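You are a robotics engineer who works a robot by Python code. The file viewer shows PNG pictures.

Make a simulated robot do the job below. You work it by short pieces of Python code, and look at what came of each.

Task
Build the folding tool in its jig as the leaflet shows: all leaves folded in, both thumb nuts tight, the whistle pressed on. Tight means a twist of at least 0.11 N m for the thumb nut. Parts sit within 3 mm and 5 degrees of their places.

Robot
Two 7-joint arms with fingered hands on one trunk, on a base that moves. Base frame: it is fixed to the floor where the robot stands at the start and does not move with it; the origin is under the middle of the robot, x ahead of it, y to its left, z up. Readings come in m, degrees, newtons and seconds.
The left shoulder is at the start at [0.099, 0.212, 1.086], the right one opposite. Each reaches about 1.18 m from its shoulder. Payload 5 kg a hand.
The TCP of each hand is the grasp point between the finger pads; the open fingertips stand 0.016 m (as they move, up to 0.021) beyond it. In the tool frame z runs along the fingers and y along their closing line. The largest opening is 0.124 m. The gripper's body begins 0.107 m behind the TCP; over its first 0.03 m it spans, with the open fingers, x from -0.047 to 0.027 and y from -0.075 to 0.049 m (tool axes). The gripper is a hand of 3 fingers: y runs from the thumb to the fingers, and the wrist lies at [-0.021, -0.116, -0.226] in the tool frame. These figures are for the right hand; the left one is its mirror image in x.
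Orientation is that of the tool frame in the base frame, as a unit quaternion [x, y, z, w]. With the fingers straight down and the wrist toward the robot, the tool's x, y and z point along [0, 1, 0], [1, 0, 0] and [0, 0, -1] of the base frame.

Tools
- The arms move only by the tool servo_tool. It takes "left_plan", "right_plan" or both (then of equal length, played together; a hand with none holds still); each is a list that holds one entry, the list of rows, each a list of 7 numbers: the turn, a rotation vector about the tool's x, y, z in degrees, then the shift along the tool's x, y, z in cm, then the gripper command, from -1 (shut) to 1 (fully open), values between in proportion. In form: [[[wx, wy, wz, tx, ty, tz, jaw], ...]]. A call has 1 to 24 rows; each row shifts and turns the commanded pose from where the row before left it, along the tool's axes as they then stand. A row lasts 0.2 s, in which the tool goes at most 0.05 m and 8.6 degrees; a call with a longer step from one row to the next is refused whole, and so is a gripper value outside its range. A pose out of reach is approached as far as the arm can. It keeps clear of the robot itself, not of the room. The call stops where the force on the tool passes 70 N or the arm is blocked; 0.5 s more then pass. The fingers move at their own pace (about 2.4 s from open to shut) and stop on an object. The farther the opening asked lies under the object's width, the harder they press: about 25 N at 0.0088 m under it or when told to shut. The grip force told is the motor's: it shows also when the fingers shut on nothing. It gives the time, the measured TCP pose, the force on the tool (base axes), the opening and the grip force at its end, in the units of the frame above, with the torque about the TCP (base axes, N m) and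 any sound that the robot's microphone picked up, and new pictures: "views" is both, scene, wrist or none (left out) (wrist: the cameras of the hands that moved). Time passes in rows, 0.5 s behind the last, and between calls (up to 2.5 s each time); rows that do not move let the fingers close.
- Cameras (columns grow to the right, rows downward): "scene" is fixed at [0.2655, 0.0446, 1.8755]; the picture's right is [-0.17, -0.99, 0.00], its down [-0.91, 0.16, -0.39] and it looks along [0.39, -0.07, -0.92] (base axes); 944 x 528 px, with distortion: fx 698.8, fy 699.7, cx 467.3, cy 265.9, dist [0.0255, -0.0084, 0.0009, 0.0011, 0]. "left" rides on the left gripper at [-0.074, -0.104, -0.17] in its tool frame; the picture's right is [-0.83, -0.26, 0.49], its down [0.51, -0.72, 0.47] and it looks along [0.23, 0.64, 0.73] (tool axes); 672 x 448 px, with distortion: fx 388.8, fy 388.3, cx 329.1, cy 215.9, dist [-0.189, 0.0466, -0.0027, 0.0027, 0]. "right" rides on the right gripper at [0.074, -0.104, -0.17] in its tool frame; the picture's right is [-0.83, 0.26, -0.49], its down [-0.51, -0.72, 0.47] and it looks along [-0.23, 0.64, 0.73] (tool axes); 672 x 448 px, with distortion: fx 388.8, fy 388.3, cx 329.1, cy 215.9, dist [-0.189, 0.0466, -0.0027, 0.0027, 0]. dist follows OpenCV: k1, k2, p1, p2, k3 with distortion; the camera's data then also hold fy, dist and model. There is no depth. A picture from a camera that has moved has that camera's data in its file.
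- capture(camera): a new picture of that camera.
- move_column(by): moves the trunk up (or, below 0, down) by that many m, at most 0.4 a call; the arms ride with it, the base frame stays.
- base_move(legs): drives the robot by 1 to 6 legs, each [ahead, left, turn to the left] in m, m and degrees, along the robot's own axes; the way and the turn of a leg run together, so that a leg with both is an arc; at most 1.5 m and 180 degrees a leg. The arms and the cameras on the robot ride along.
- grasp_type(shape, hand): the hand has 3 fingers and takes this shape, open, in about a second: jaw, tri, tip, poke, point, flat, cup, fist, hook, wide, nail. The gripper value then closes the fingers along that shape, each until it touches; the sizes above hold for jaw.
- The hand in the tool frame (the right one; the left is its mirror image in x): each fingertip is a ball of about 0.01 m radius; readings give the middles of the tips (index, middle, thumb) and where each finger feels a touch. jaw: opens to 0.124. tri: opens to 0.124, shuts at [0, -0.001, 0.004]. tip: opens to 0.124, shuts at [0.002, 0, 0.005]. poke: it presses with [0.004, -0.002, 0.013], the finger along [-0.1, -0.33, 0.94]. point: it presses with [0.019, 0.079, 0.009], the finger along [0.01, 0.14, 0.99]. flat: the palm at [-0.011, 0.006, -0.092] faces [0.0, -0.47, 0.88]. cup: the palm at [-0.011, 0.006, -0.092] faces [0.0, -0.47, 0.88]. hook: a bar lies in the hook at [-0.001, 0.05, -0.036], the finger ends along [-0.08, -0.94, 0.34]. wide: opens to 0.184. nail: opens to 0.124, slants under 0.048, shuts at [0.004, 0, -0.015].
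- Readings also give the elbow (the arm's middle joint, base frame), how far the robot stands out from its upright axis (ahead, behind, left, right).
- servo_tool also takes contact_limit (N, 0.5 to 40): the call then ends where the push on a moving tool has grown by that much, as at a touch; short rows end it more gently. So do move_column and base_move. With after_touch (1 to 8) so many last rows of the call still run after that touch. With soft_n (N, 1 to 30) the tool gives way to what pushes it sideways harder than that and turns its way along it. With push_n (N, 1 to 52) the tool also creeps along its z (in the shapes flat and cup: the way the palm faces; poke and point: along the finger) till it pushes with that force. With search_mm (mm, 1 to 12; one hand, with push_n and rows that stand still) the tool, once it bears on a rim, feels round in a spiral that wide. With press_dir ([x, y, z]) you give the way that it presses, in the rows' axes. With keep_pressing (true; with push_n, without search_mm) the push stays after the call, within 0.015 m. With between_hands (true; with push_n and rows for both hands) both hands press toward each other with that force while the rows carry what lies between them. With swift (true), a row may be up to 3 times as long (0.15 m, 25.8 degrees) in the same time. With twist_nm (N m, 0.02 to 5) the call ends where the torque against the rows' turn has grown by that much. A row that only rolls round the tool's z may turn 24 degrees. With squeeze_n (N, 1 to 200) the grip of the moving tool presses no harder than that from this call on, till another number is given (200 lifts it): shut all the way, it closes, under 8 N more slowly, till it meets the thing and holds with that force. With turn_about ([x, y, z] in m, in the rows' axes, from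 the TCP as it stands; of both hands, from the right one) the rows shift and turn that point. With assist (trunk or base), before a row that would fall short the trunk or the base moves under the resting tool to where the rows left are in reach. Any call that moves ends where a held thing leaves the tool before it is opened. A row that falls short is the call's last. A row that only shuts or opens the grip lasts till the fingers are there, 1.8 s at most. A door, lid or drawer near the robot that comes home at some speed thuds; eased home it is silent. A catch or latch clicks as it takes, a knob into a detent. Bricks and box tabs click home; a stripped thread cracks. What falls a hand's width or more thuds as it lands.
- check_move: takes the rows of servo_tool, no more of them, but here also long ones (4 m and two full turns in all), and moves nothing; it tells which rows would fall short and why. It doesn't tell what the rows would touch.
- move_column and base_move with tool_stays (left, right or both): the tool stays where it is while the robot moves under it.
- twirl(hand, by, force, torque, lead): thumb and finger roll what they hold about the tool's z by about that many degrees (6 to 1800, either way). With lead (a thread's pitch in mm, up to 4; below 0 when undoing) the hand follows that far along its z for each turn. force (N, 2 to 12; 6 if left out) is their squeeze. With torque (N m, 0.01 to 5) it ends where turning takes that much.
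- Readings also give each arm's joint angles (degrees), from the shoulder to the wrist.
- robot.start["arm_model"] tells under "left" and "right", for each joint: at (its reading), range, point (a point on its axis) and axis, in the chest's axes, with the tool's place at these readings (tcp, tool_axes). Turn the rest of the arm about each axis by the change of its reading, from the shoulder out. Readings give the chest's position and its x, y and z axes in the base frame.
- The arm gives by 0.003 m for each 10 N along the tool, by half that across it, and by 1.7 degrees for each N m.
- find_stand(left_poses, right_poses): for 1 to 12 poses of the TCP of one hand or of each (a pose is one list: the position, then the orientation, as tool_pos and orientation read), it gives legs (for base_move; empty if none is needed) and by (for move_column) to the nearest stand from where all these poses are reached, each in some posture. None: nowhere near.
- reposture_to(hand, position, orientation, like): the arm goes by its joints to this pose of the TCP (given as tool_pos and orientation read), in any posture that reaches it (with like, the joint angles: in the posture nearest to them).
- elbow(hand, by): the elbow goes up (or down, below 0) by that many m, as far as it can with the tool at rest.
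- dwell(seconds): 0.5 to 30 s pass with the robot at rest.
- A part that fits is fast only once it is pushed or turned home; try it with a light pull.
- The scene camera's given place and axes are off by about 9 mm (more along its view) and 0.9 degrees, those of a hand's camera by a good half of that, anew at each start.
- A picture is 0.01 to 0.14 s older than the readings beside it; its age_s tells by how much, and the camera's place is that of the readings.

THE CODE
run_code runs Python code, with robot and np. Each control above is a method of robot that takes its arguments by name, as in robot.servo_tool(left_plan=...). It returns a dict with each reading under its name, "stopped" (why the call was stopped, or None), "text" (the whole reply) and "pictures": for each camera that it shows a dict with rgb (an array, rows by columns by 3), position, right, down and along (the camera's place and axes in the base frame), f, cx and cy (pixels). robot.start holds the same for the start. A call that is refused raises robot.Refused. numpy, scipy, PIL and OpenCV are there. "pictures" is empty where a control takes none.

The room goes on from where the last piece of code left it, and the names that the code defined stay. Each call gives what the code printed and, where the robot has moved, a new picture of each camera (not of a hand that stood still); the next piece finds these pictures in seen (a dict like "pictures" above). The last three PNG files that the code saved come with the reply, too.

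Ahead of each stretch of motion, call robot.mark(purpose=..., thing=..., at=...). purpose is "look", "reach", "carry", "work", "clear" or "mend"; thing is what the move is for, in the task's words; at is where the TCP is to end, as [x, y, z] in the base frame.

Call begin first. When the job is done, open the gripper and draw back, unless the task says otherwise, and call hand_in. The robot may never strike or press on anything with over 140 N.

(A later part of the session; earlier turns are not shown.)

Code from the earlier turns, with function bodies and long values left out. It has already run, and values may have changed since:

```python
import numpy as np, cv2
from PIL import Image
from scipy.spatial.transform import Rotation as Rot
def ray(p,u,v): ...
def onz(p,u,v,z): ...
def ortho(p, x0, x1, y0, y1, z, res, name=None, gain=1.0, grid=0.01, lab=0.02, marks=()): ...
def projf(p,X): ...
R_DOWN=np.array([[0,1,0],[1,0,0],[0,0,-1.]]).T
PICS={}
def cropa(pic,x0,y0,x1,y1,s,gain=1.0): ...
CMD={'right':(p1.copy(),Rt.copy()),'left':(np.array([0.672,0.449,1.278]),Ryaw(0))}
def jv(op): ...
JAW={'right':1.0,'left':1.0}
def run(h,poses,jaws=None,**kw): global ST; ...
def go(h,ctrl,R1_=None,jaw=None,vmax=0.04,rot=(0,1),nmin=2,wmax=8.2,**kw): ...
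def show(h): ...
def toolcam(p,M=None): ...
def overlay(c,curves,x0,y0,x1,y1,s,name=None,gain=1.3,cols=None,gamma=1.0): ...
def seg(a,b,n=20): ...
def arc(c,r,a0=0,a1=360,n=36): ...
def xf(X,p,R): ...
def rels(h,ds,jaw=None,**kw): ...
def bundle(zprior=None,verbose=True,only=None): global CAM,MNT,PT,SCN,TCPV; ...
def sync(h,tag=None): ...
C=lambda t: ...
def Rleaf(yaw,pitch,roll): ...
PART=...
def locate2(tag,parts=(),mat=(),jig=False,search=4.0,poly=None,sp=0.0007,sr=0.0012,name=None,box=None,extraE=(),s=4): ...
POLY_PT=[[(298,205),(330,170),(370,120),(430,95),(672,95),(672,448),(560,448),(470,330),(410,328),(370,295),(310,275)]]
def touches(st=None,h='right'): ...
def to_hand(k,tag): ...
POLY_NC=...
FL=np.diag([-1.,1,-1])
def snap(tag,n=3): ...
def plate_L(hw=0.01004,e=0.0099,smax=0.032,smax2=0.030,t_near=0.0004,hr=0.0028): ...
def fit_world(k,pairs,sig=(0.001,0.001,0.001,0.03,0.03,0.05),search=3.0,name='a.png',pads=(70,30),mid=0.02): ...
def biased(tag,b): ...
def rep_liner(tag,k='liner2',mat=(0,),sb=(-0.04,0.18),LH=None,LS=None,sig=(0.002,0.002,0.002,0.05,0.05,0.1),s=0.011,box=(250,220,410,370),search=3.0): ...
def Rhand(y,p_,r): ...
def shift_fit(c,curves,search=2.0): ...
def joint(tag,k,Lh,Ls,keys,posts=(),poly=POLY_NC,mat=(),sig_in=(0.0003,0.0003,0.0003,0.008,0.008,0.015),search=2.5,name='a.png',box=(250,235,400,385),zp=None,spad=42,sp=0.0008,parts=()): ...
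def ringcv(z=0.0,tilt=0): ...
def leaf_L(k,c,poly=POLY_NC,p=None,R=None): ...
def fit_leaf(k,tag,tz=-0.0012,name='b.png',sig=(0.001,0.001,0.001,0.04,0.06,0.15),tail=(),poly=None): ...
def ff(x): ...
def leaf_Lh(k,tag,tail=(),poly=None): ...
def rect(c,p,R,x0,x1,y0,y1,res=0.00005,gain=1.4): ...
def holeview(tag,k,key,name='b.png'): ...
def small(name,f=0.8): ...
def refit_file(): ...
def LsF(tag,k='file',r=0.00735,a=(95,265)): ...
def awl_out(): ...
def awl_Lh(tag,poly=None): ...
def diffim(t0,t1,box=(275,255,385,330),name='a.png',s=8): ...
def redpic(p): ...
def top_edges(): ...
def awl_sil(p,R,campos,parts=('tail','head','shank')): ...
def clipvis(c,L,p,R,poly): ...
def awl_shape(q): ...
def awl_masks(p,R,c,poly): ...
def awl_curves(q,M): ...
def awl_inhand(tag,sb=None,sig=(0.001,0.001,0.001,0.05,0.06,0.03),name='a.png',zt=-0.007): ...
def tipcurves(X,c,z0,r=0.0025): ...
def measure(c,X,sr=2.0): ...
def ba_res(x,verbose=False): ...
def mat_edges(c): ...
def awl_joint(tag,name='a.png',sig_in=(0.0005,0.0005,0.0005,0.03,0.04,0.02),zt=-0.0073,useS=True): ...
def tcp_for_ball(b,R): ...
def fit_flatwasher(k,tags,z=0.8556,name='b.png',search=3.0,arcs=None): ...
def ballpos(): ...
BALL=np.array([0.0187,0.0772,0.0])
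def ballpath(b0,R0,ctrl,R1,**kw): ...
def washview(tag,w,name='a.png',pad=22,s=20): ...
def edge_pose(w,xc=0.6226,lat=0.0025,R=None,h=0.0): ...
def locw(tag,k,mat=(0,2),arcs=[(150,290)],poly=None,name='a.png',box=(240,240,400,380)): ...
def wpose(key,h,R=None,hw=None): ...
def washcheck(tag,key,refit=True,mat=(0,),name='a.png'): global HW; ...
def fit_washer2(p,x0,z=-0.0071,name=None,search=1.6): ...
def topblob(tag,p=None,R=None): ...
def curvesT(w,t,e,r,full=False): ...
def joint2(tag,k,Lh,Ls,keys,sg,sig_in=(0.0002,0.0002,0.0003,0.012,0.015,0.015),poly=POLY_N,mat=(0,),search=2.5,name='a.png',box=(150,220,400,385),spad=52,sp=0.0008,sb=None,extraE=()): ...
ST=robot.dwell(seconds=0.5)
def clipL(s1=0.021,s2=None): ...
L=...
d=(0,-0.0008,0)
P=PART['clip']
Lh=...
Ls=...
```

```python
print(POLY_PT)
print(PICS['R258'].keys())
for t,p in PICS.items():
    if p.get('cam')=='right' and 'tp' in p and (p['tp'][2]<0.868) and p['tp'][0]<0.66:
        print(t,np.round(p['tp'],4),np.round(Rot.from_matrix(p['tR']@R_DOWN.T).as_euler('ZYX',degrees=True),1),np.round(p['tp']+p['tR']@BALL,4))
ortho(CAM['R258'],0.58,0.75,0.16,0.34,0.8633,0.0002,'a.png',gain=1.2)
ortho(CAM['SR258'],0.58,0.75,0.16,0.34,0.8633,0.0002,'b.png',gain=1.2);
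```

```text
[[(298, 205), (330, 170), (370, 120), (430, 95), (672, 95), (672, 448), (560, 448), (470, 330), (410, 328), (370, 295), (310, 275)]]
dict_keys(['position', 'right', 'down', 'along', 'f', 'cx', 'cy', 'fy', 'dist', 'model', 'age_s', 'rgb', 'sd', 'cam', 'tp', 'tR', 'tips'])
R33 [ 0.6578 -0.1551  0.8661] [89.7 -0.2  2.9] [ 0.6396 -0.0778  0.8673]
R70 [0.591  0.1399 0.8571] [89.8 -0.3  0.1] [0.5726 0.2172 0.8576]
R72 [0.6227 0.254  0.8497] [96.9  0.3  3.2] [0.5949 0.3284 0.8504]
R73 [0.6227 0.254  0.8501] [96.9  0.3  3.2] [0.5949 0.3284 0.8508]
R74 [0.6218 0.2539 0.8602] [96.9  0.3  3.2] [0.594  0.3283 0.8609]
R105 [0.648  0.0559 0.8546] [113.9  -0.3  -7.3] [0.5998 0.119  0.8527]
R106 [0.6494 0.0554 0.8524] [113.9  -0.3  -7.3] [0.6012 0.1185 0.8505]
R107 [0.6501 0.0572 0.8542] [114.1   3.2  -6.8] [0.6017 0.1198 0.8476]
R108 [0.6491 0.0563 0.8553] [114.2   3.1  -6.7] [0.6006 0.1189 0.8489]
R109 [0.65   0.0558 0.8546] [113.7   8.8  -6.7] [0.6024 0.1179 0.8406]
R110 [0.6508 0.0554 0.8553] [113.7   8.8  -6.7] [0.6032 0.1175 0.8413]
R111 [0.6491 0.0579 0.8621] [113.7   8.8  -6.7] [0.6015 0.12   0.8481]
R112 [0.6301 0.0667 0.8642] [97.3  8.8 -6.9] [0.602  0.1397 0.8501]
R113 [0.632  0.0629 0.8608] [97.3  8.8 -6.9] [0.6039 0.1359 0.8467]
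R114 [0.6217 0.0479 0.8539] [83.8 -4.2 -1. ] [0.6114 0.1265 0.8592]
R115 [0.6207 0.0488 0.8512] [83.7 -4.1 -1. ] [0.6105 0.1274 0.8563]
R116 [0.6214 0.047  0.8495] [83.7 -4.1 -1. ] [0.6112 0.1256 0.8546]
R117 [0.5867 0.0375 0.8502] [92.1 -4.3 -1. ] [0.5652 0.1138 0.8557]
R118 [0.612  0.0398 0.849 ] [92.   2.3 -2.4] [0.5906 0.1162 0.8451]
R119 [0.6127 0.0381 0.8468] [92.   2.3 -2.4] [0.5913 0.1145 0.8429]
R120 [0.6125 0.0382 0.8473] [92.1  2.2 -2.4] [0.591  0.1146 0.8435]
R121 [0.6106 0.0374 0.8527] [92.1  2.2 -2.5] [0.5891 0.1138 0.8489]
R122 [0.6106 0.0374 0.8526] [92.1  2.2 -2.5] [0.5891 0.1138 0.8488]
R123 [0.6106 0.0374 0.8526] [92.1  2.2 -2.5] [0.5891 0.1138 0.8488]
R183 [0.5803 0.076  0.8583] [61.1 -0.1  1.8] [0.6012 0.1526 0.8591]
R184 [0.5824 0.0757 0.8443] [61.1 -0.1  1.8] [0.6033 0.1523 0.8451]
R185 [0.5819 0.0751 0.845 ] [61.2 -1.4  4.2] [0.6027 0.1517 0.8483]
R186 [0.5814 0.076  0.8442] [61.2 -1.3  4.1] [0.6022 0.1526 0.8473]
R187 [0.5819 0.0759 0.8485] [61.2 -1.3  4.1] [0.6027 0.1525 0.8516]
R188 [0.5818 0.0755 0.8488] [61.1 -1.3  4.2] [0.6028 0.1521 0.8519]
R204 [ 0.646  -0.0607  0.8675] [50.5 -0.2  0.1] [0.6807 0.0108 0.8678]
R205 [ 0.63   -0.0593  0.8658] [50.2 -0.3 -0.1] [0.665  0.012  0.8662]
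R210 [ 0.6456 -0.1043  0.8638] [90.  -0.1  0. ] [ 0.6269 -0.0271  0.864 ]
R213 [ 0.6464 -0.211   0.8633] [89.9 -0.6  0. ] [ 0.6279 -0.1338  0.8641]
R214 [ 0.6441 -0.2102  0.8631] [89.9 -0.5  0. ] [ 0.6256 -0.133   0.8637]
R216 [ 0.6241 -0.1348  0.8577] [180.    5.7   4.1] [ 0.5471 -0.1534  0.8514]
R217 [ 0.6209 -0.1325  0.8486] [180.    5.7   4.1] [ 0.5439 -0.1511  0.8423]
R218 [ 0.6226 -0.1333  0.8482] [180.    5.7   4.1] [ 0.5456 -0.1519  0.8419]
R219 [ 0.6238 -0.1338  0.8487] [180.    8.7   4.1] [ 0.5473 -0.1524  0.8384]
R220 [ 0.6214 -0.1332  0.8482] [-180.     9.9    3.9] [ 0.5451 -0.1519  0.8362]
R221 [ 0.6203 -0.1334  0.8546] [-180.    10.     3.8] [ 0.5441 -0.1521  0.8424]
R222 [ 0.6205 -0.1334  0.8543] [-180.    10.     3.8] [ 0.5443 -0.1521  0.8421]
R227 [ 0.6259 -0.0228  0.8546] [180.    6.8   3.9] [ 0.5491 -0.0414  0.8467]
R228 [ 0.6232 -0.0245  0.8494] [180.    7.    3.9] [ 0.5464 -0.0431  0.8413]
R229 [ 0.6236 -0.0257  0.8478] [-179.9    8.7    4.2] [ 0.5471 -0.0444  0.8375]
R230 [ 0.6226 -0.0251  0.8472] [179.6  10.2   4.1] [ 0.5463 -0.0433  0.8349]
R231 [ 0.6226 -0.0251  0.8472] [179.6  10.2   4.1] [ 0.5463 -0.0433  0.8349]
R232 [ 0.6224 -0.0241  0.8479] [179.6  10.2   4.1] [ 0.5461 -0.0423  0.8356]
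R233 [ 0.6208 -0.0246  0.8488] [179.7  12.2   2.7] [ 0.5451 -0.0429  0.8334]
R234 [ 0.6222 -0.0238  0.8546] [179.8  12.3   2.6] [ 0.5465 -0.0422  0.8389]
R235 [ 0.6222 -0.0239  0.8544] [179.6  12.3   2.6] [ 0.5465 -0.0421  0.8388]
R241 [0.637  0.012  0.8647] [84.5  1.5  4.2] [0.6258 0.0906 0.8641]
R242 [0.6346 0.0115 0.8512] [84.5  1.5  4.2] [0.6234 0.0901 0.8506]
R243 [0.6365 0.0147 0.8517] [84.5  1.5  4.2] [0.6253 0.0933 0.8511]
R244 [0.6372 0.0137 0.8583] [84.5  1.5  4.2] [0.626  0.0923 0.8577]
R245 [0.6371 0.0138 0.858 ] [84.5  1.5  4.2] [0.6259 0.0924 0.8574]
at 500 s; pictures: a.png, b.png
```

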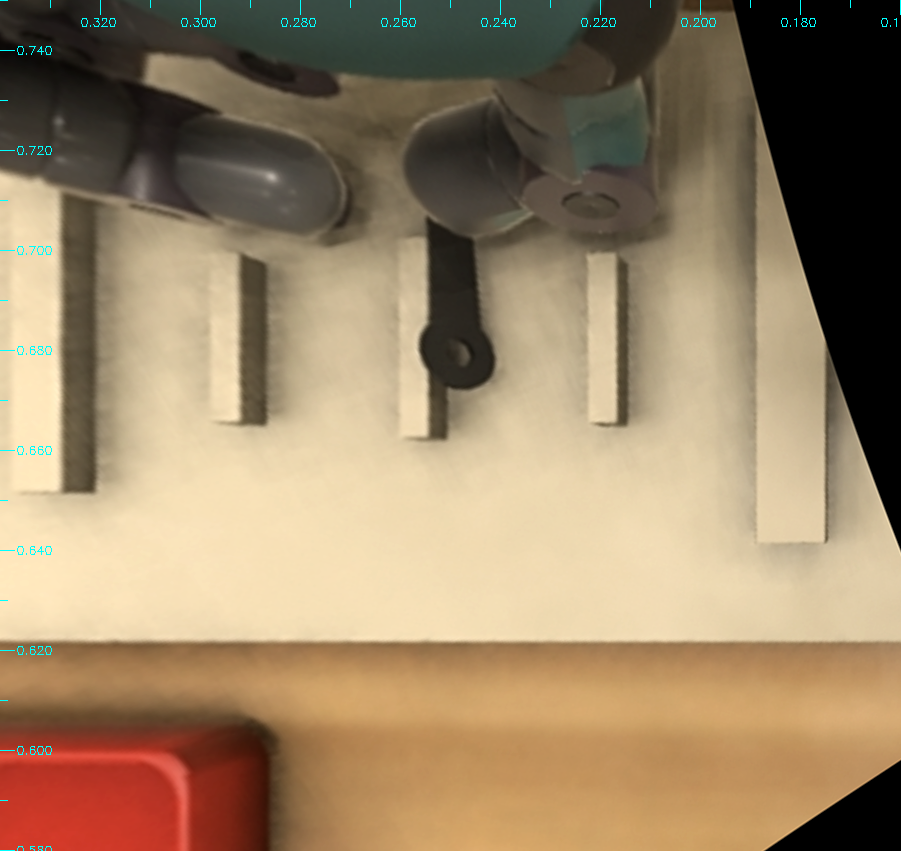

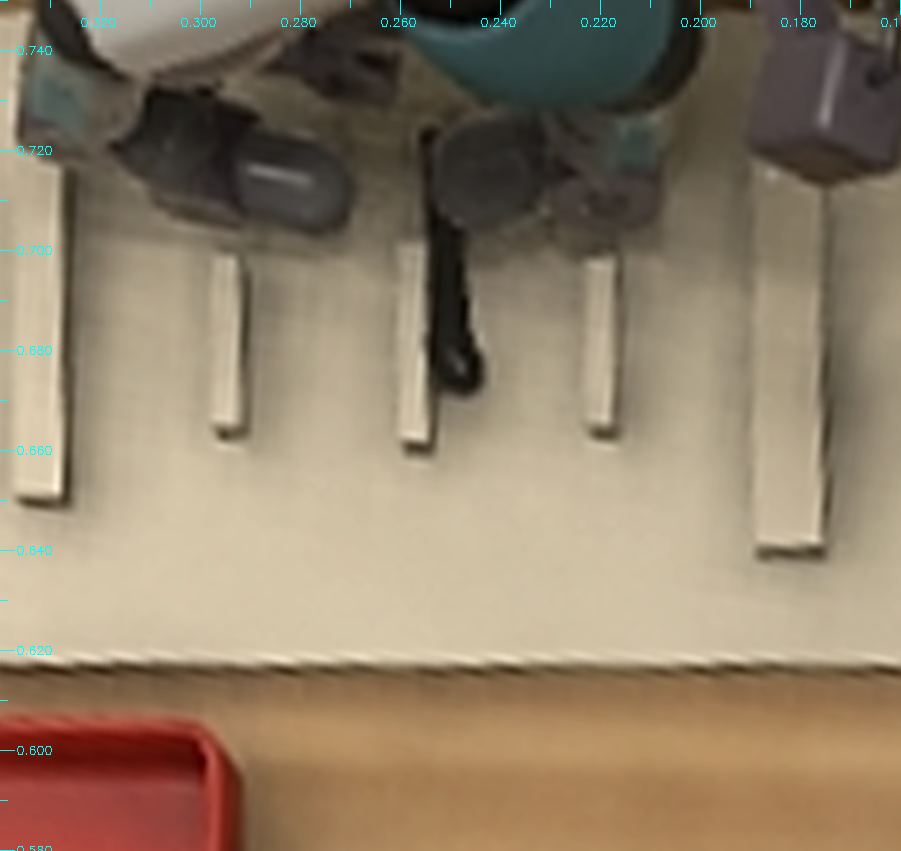

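```python
ims=[]
for t in ['R72','R73','R74','R107','R110','R112','R113','R114','R115','R116','R117','R118','R119','R120','R121']:
    im=np.ascontiguousarray(cropa(PICS[t],250,215,400,365,2.5,1.5));cv2.putText(im,t+' %s'%np.round(PICS[t]['tips'][0]*1000),(5,20),cv2.FONT_HERSHEY_SIMPLEX,0.6,(255,0,255),2);ims.append(im)
Image.fromarray(np.vstack([np.hstack(ims[i:i+5]) for i in (0,5,10)])).save('a.png')
for t,p in PICS.items():
    if p.get('cam')=='right' and 'tips' in p and p['tips'][0][1]>0.07 and p['tp'][2]<0.9: print(t,np.round(p['tp']+p['tR']@p['tips'][0],4),np.round(Rot.from_matrix(p['tR']@R_DOWN.T).as_euler('ZYX',degrees=True),1))
```

```text
R68 [0.6428 0.2914 0.8713] [89.8 -0.2  0.2]
R69 [0.6449 0.2964 0.8649] [89.8 -0.2  0.3]
R70 [0.5727 0.2177 0.8575] [89.8 -0.3  0.1]
R200 [0.7332 0.0168 0.8989] [50.4  0.1 -0. ]
R201 [0.7312 0.0124 0.8742] [50.2  0.3  0.1]
R202 [0.7308 0.021  0.8685] [50.4 -0.4  0. ]
R203 [0.7113 0.0168 0.8691] [50.3 -0.5  0.2]
R204 [0.6812 0.0104 0.8679] [50.5 -0.2  0.1]
R205 [0.665  0.0128 0.8665] [50.2 -0.3 -0.1]
R206 [0.6983 0.0155 0.8635] [50.1 -0.  -0.1]
R207 [ 0.7028 -0.0759  0.8681] [90.1 -0.1 -0. ]
R208 [ 0.7018 -0.0756  0.864 ] [90.1  0.   0. ]
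R209 [ 0.6924 -0.0255  0.8654] [90.  -0.1  0. ]
R210 [ 0.6271 -0.0272  0.8633] [90.  -0.1  0. ]
R211 [ 0.6527 -0.1066  0.8664] [90.1  0.   0. ]
R212 [ 0.6538 -0.1039  0.8634] [90.1 -0.1 -0. ]
R213 [ 0.6277 -0.1337  0.8636] [89.9 -0.6  0. ]
R214 [ 0.6254 -0.1341  0.8636] [89.9 -0.5  0. ]
R215 [ 0.5723 -0.0932  0.8896] [135.    3.    2.3]
at 500 s; pictures: a.png
```

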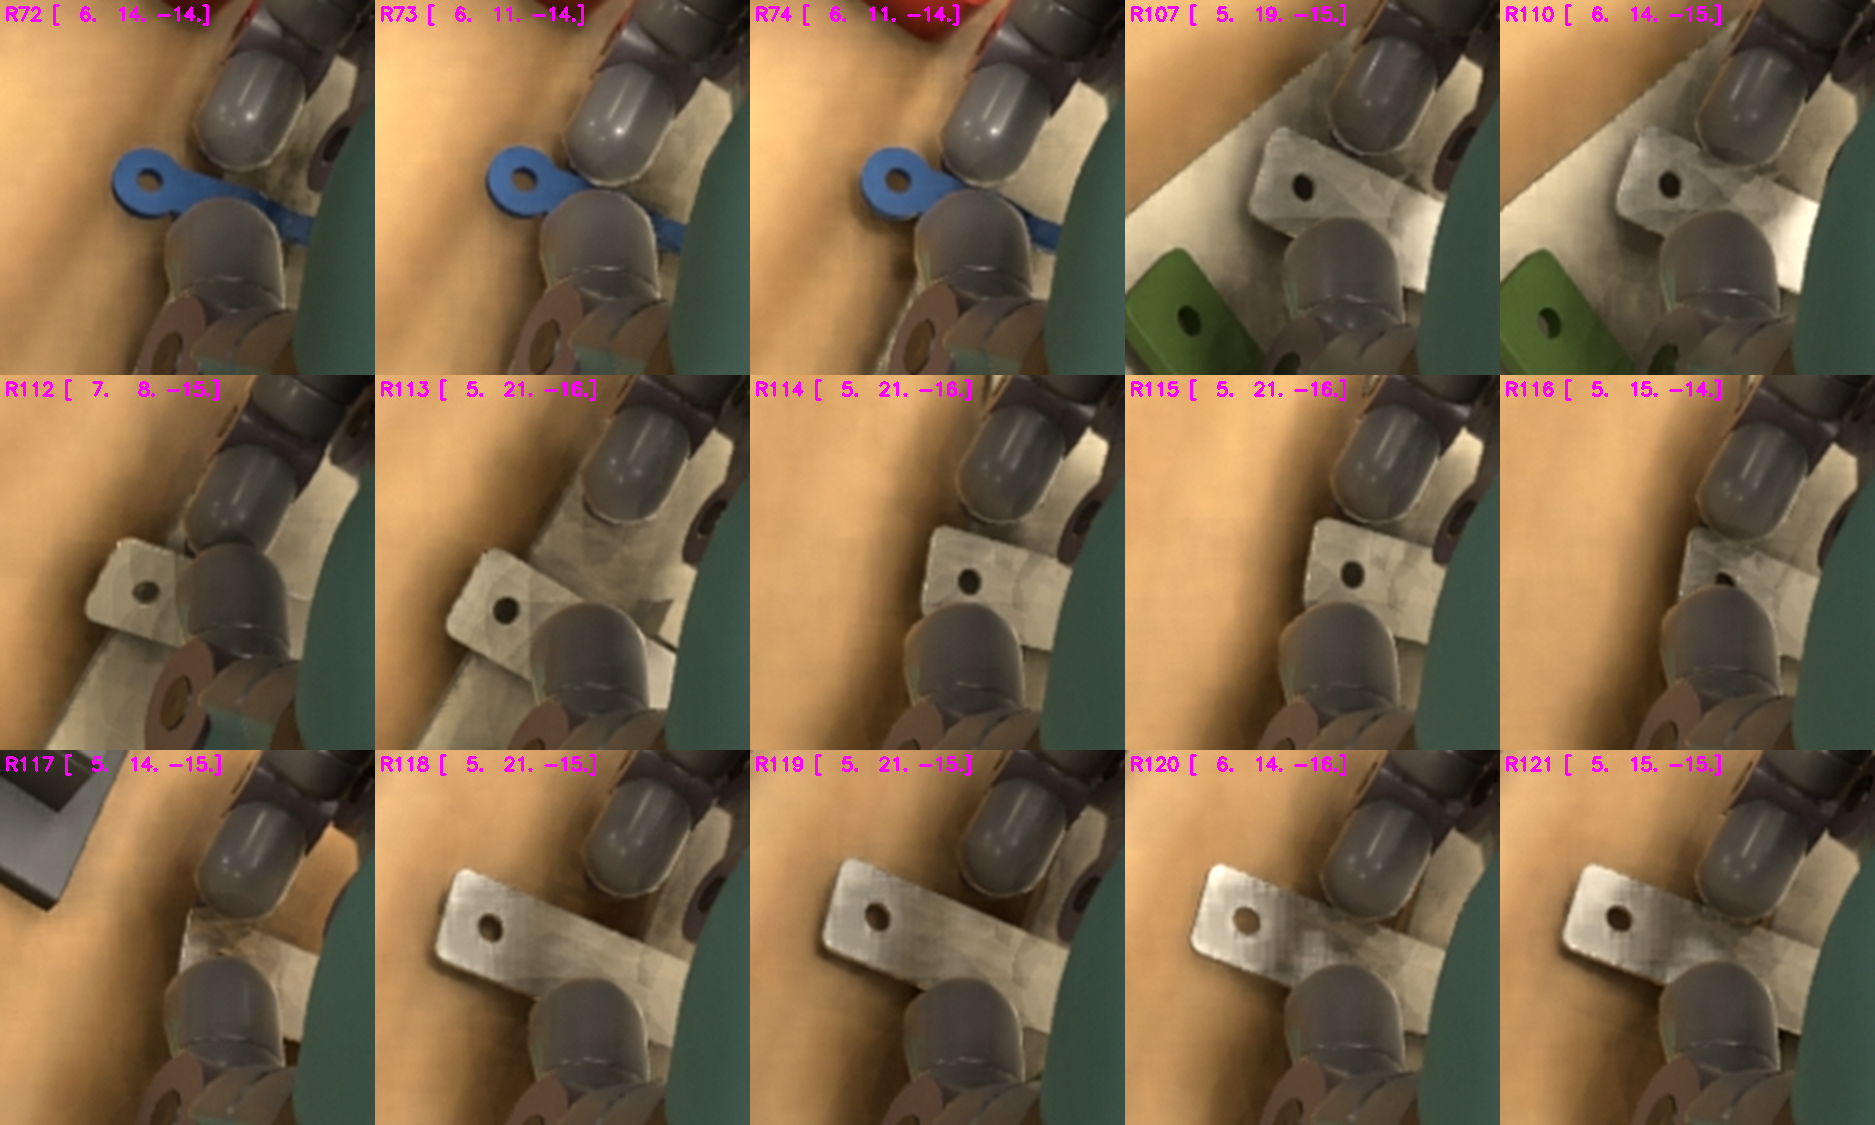

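```python
print(PICS['R208']['tips'],PICS['R69']['tips'])
sync('right')
Rp=Rhand(88,0,0)
bt=np.array([0.6805,0.2452,0.8650])
tA=tcp_for_ball(bt+[0,0,0.033],Rp);print(tA)
robot.mark(purpose='mend',thing='clip',at=list(np.round(tcp_for_ball(bt,Rp),4)))
p0=CMD['right'][0]
go('right',[p0+[0,0,0.03],p0+[-0.003,-0.01,0.042],tA],Rp,jaw=JAW['right'],vmax=0.025,rot=(0.3,1))
ST=robot.grasp_type(shape='point',hand='right');JAW['right']=1.0
show('right');snap('R259')
locate2('R259',mat=(0,),poly=POLY_PT)
fit_world('clip',[('R259',[arc([0,0,0],0.0074,50,310,30),seg([0.008,-0.0047,-0.0002],[0.04,-0.0037,-0.0002],14),seg([0.008,0.0047,0],[0.04,0.0037,0],14),arc([0,0,0],0.0027,0,360,14)]),(biased('SR259',(0,0)),Ls)],sig=(0.002,0.002,0.002,0.1,0.1,0.3),search=3,pads=(50,30),mid=0.018)
```

```text
[[ 0.019   0.0781  0.0002]
 [-0.0135 -0.009  -0.0705]
 [ 0.0235  0.0381 -0.0323]] [[ 0.0188  0.0766  0.0005]
 [-0.0142 -0.008  -0.0686]
 [ 0.0228  0.0374 -0.0326]]
[0.6965 0.1674 0.898 ]
t 503.5 right [0.6962 0.1687 0.8965] -cmd mm [-0.3  1.3 -1.5] ypr [87.71  0.34 -0.12] F [0.5, 0.7, 0.2] T [-0.01, -0.01, -0.03] open 0.0 grip 0.1
   q [116.9, 25.2, -89.4, 77.0, 110.4, -59.0, -43.3] elbow [0.414, -0.2711, 1.1424] tips [[0.0194, 0.0819, -0.0035], [-0.0148, -0.0099, -0.063], [0.0256, 0.0387, -0.0336]]
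edge rms px 0.11 med 0.07 n 73 used 73
R259 tcp [0.6973 0.1687 0.8965] d [ 1.12 -0.   -0.    0.   -0.01  0.08]
edge rms px 0.17 med 0.13 n 112 used 68
clip [0.6797 0.2501 0.8601] ypr [ 3.41  0.49 46.21]
at 503 s; pictures: scene, right, a.png
```

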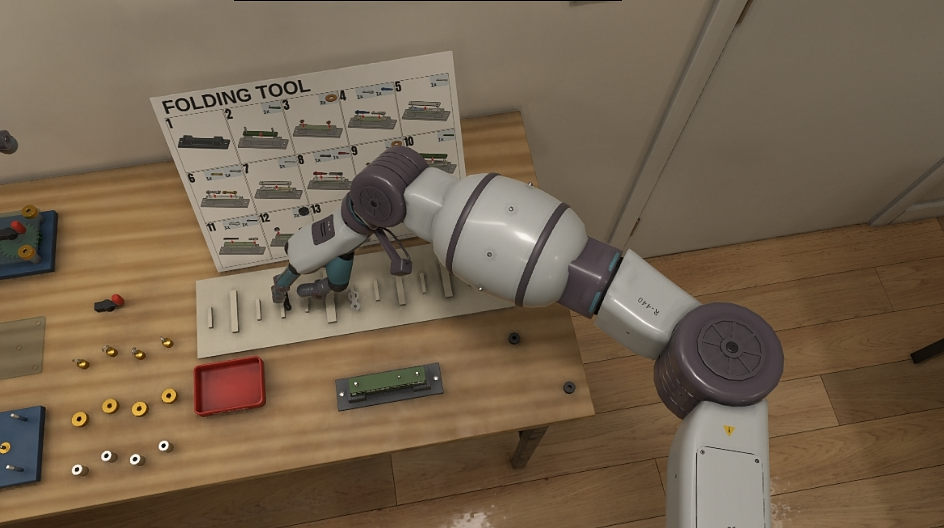

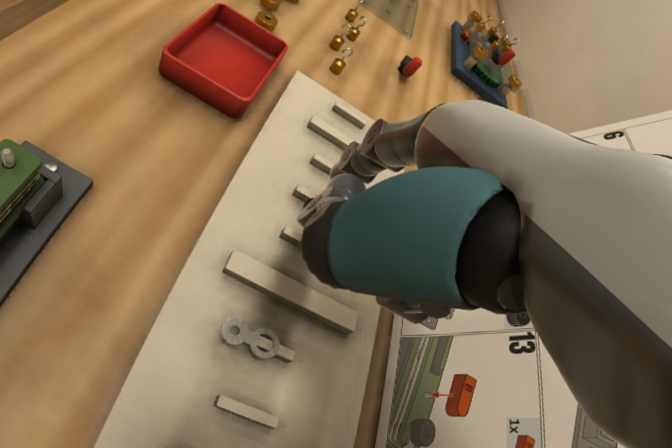

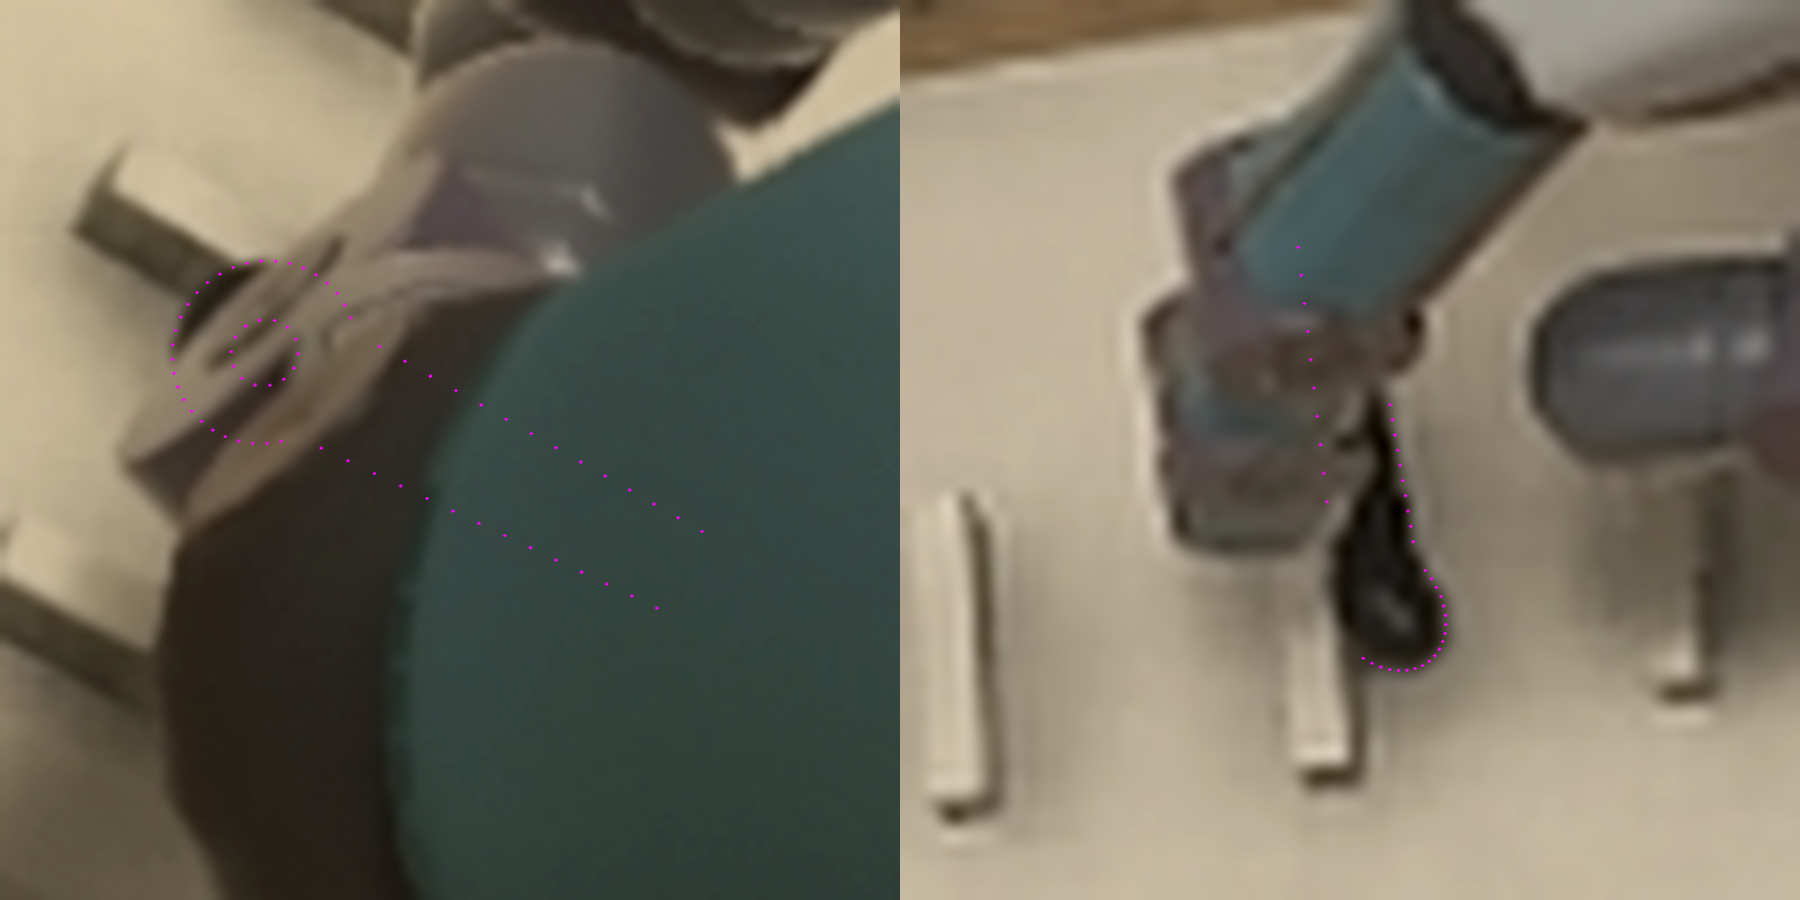

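```python
sync('right')
b0=CMD['right'][0]+CMD['right'][1]@BALL
run('right',ballpath(b0,CMD['right'][1],[[0.6795,0.2425,0.880],[0.6792,0.2425,0.8705]],Rp,vmax=0.012,nmin=4))
show('right');snap('R260');print(ballpos())
locate2('R260',mat=(0,),poly=POLY_PT)
def ballview(tag,extra=(),name='a.png',r=0.0077,pad=45):
    tp,tR=TCPV[tag];b=tp+tR@PICS[tag]['tips'][0];ims=[]
    for c,pd in ((CAM[tag],pad),(CAM['S'+tag],int(pad*0.6))):
        d=b-c['position'];d/=np.linalg.norm(d);e1=np.cross(d,[0,0,1.]);e1/=np.linalg.norm(e1);e2=np.cross(d,e1);th=np.linspace(0,2*np.pi,30)
        cv=[b+r*(np.outer(np.cos(th),e1)+np.outer(np.sin(th),e2))]+list(extra)
        u,v=np.round(projf(c,b)[0]).astype(int);ims.append(cv2.resize(overlay(c,cv,u-pd,v-pd,u+pd,v+pd,max(1,450//pd),gain=1.5,gamma=0.8,cols=[(0,255,255)]+[(255,0,255)]*20),(900,900)))
    Image.fromarray(np.hstack(ims)).save(name);print('ball visual',b);return b
P=PART['clip']
ballview('R260',[xf(X,P['p'],P['R']) for X in clipL(0.04)])
```

```text
t 504.7 right [0.6961 0.1642 0.8698] -cmd mm [ 0.9 -0.5 -0.7] ypr [87.71  0.34 -0.12] F [0.1, 0.3, 0.0] T [0.0, 0.06, -0.01] open 0.1192 grip 0.1
   q [115.0, 25.6, -89.9, 77.0, 109.7, -57.6, -44.3] elbow [0.4125, -0.2724, 1.1285] tips [[0.0189, 0.0784, -0.0014], [-0.0144, -0.0095, -0.0684], [0.0231, 0.037, -0.0326]]
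    ["right joints allow a turn about the tool's z of: [210.0, -130.0]"]
[0.6803 0.2433 0.8707]
edge rms px 0.12 med 0.09 n 77 used 77
R260 tcp [0.6951 0.1642 0.8698] d [-1.    0.   -0.01 -0.    0.    0.07]
ball visual [0.6792 0.2433 0.8707]
at 505 s; pictures: scene, right, a.png
```

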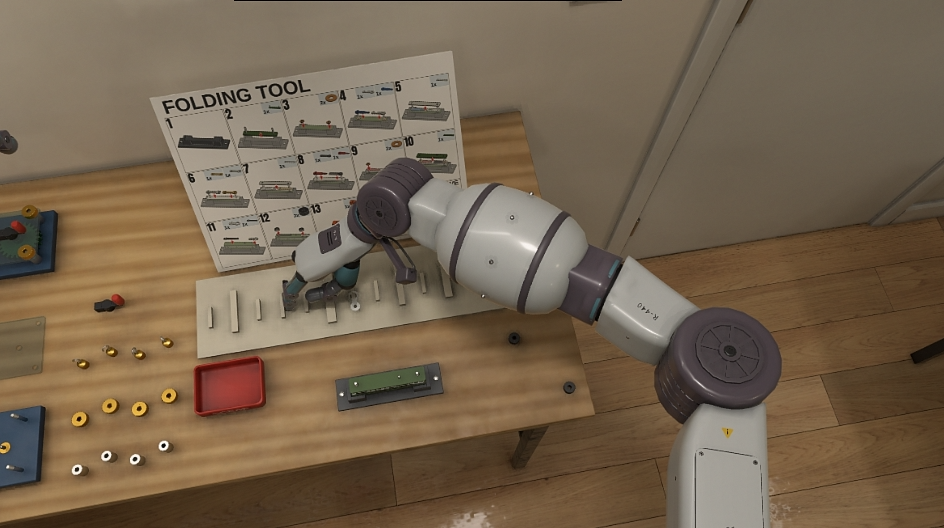

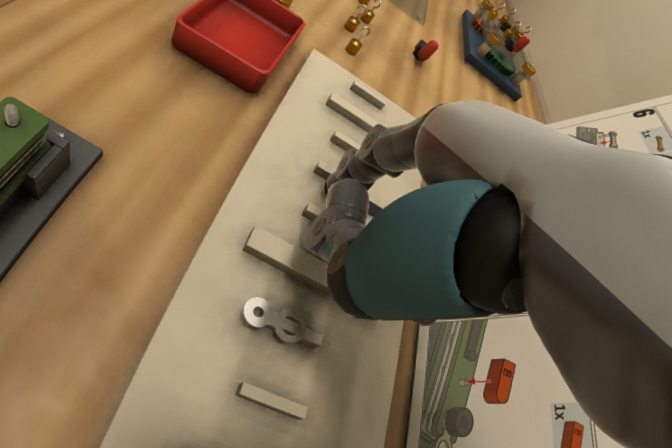

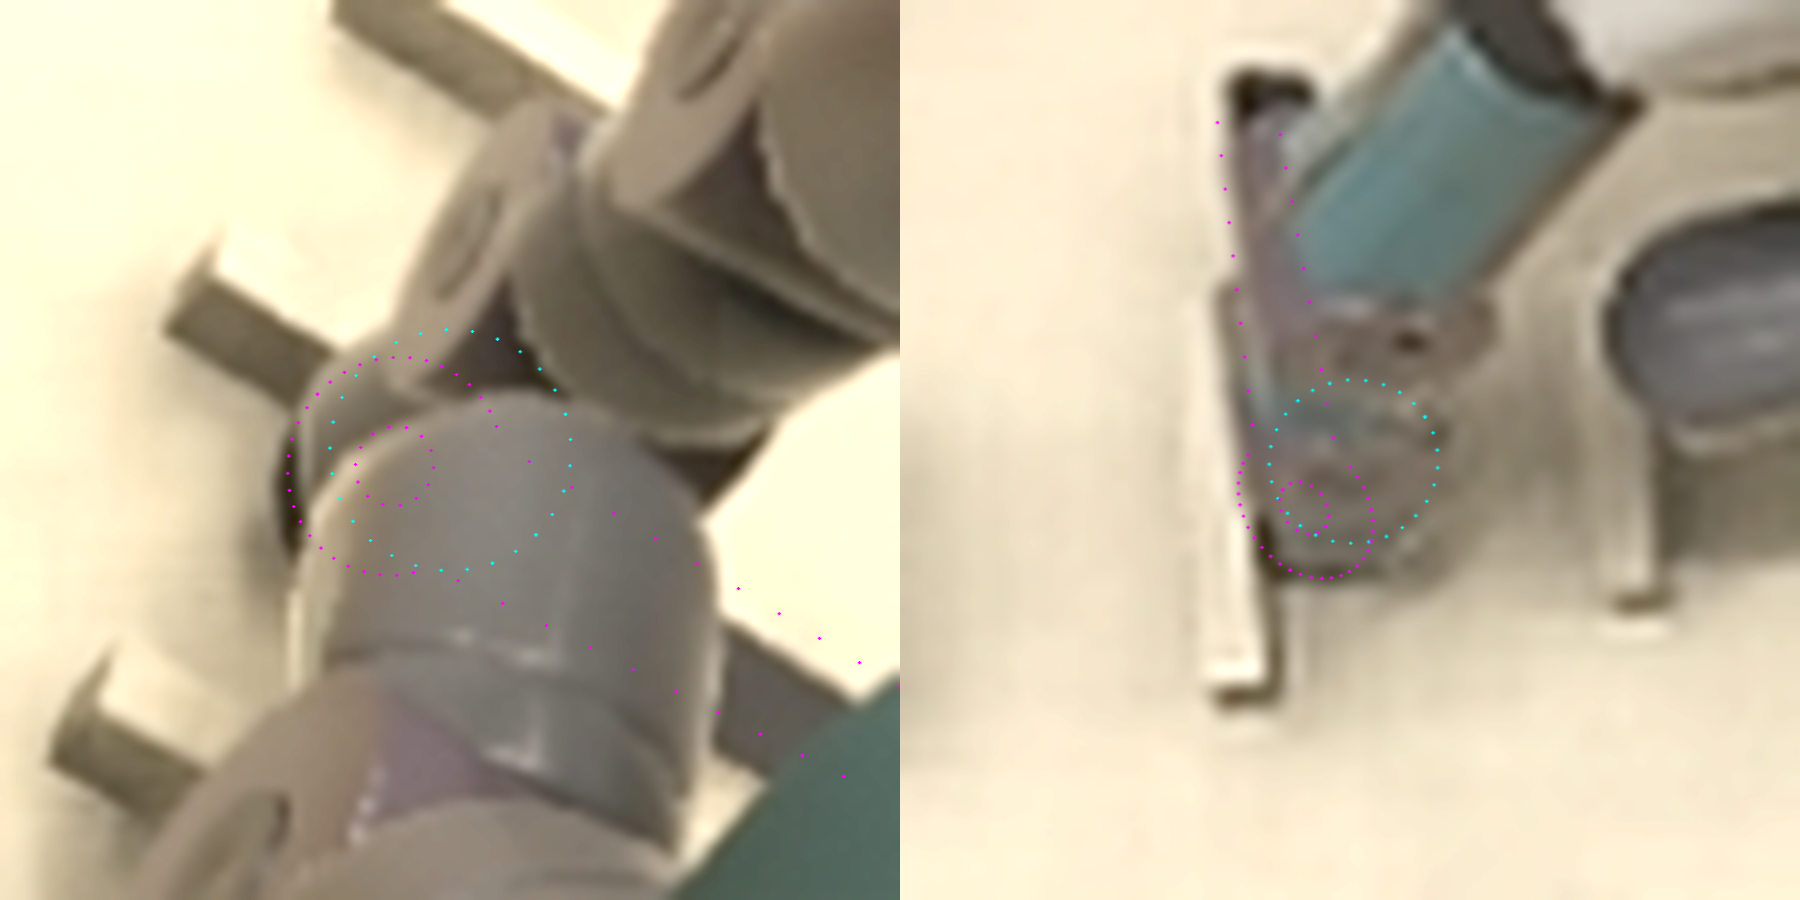

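```python
ims=[]
for t in ['R207','R208','R209','R210','R260']:
    p=PICS[t];c=toolcam(p);b=p['tips'][0];d=b-c['position'];d/=np.linalg.norm(d);e1=np.cross(d,[0,0,1.]);e1/=np.linalg.norm(e1);e2=np.cross(d,e1);th=np.linspace(0,2*np.pi,30)
    i1=overlay(c,[b+0.0077*(np.outer(np.cos(th),e1)+np.outer(np.sin(th),e2))],300,140,376,216,5,gain=1.5,gamma=0.8)
    c=CAM['S'+t];b=p['tp']+p['tR']@p['tips'][0];u,v=np.round(projf(c,b)[0]).astype(int);d=b-c['position'];d/=np.linalg.norm(d);e1=np.cross(d,[0,0,1.]);e1/=np.linalg.norm(e1);e2=np.cross(d,e1)
    i2=overlay(c,[b+0.0077*(np.outer(np.cos(th),e1)+np.outer(np.sin(th),e2))],u-19,v-19,u+19,v+19,10,gain=1.5,gamma=0.8)
    ims.append(np.vstack([i1,i2]));print(t,p['tips'][0],TCPV.get(t,[None])[0],p['tp'])
Image.fromarray(np.hstack(ims)).save('a.png')
```

```text
R207 [0.019  0.0781 0.0002] [ 0.7223 -0.154   0.8681] [ 0.722  -0.154   0.8681]
R208 [0.019  0.0781 0.0002] None [ 0.721  -0.1537  0.8642]
R209 [ 0.0193  0.0794 -0.0016] None [ 0.7117 -0.1049  0.8636]
R210 [0.0185 0.0771 0.0007] [ 0.6467 -0.1045  0.8635] [ 0.6456 -0.1043  0.8638]
R260 [ 0.0189  0.0784 -0.0014] [0.6951 0.1642 0.8698] [0.6961 0.1642 0.8698]
at 505 s; pictures: a.png
```

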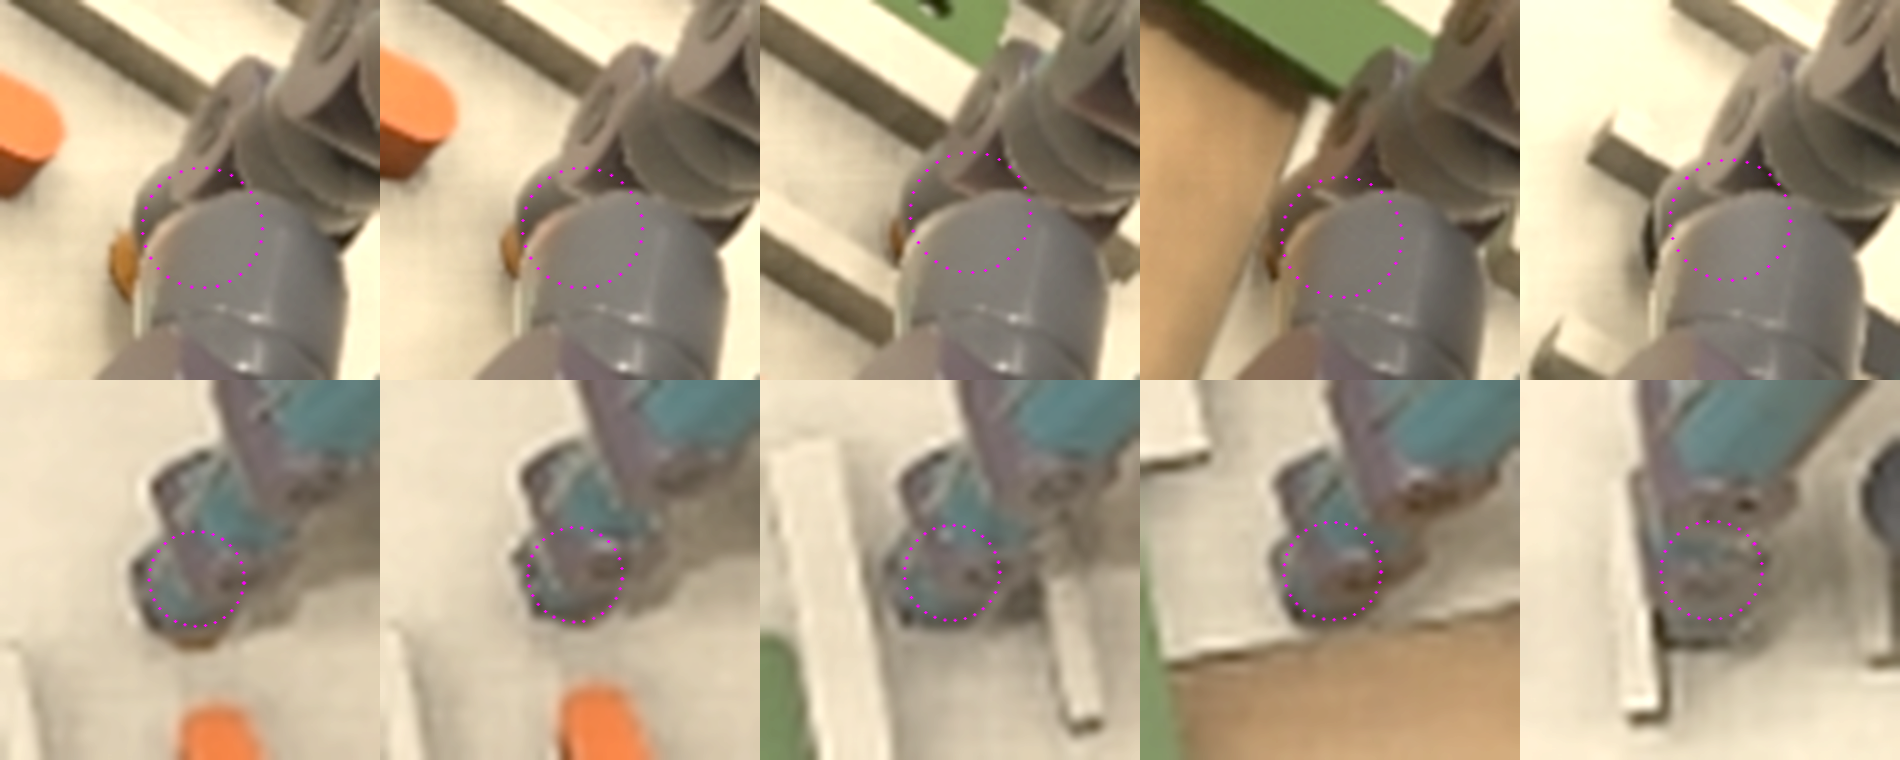

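```python
sync('right')
rels('right',[(0.0012,0.0006,-0.002),(0.0017,0.0012,-0.0035),(0.0017,0.0016,-0.0045),(0.0017,0.0019,-0.0053),(0.0017,0.0022,-0.006),(0.0017,0.0025,-0.0067)],contact_limit=1.5)
show('right');snap('R261');print(ballpos(),touches())
locate2('R261',mat=(0,),poly=POLY_PT)
ballview('R261',[xf(X,P['p'],P['R']) for X in clipL(0.04)])
```

```text
!! stopped in row 3 (right hand): the force on the tool changed by as much as was asked; the commanded pose now lies on the row's line, as far along as the tool got []
t 505.8 right [0.6968 0.1642 0.8698] -cmd mm [-1.  -2.5  6.7] ypr [87.82  0.23 -0.  ] F [0.4, -0.4, 1.1] T [0.02, 0.05, 0.02] open 0.1192 grip 0.0
   q [114.7, 25.5, -89.7, 76.6, 109.7, -57.8, -44.7] elbow [0.4097, -0.2741, 1.1264] tips [[0.019, 0.0762, -0.0003], [-0.0144, -0.0095, -0.0684], [0.0231, 0.037, -0.0326]]
    ['right_touch: [[0.0204, 0.085, 0.0071], -, -]', "right joints allow a turn about the tool's z of: [210.0, -130.0]", "stopped in row 3 (right hand): the force on the tool changed by as much as was asked; the commanded pose now lies on the row's line, as far along as the tool got"]
[0.6807 0.2411 0.8698] [array([0.0204, 0.085 , 0.0071]), None, None]
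edge rms px 0.12 med 0.10 n 77 used 77
R261 tcp [0.6969 0.1642 0.8698] d [ 0.1  -0.   -0.    0.   -0.    0.01]
ball visual [0.6808 0.2411 0.8698]
at 506 s; pictures: scene, a.png
```

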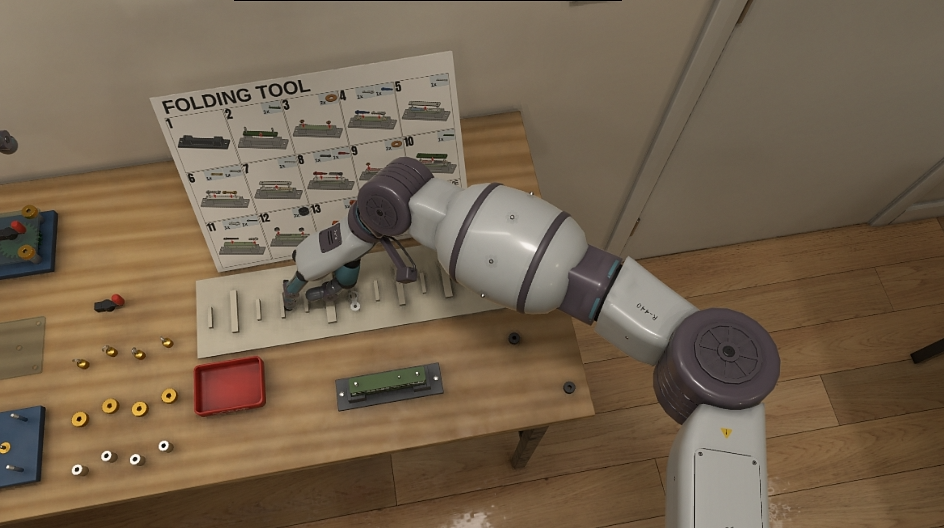

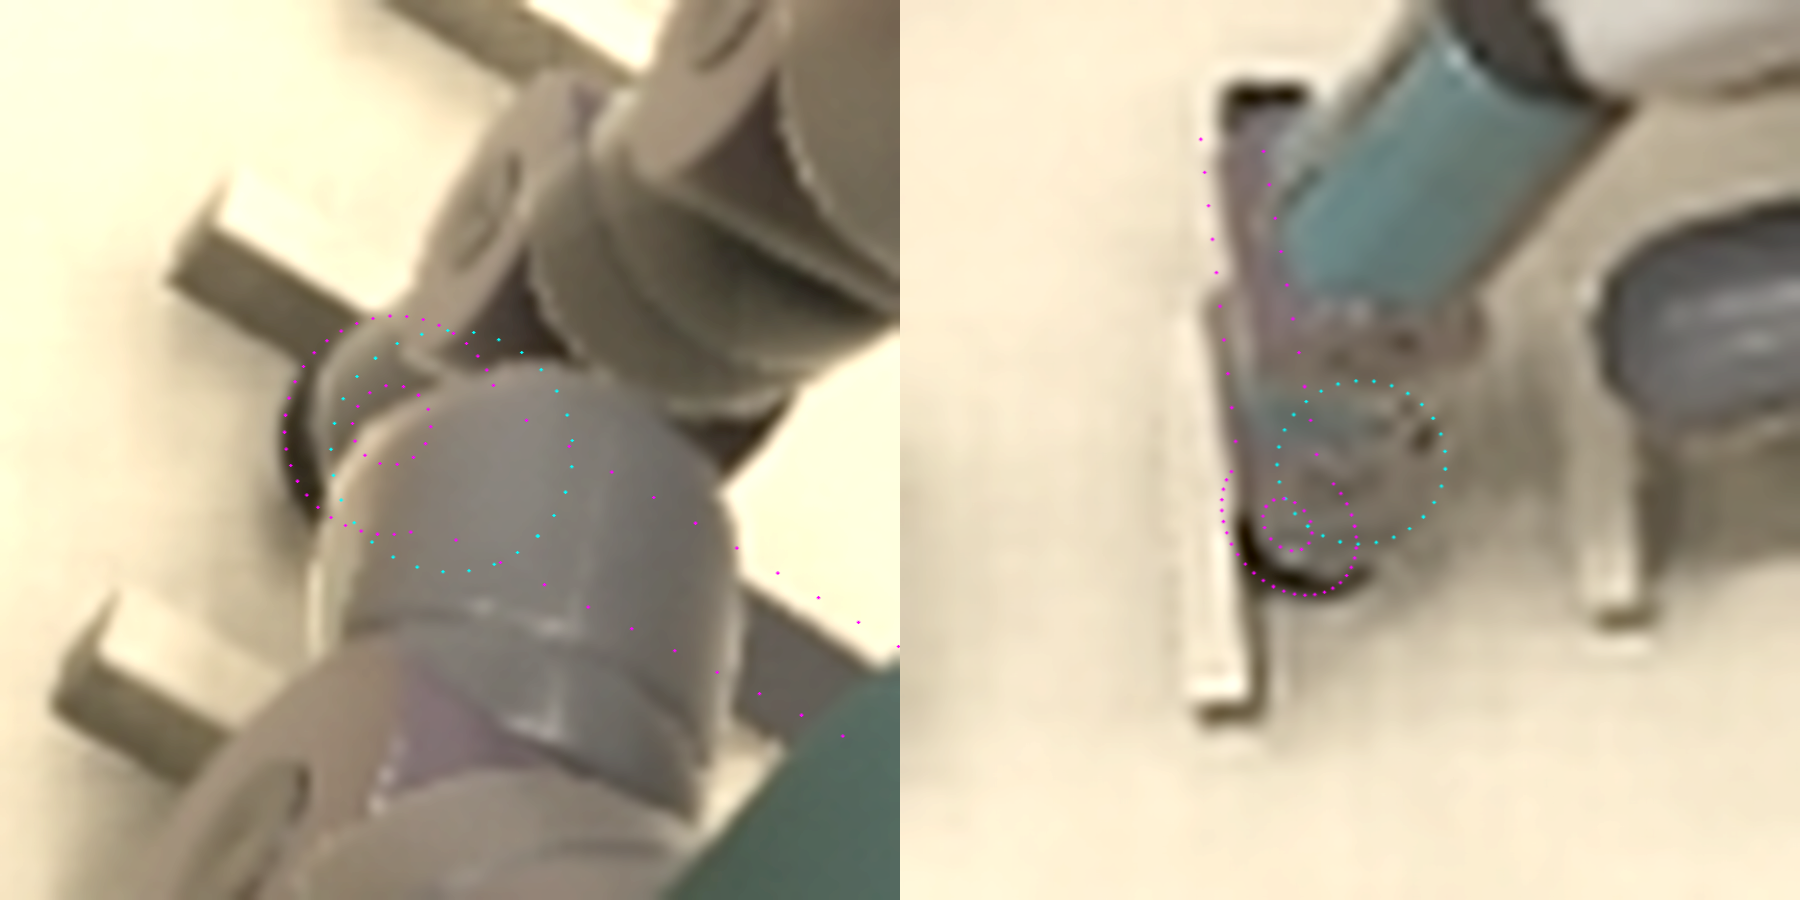

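```python
Image.fromarray(np.hstack([cropa(PICS['R259'],380,300,580,448,4,1.3),cropa(PICS['SR259'],200,180,360,298,5,1.3)[:590].repeat(1,0)[np.minimum(np.arange(592),589)]])).save('a.png')
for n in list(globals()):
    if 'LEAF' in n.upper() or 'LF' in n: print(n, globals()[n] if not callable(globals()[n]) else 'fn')
# leaflet plane from the scene camera alone: rectangle with its lower edge on the table
c=CAM['SR259'];cs=[(218,272),(149,97),(452,51)]
A=onz(c,*cs[0],0.851);print(A)
for ang in (10,20,30,40,50):
    n=np.array([-np.cos(np.radians(ang)),0,np.sin(np.radians(ang))]);out=[]
    for u,v in cs[1:]:
        o,d=ray(c,u,v);out.append(np.round(o+d*((A-o)@n)/(d@n),3))
    print(ang,out)
```

```text
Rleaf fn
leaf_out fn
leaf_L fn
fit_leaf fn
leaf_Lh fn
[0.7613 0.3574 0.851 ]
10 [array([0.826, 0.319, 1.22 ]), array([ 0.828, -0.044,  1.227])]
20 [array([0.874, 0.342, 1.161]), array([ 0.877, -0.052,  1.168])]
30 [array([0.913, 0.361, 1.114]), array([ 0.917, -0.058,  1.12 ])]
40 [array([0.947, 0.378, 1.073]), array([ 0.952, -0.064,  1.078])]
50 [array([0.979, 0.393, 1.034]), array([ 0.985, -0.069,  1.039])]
at 506 s; pictures: a.png
```

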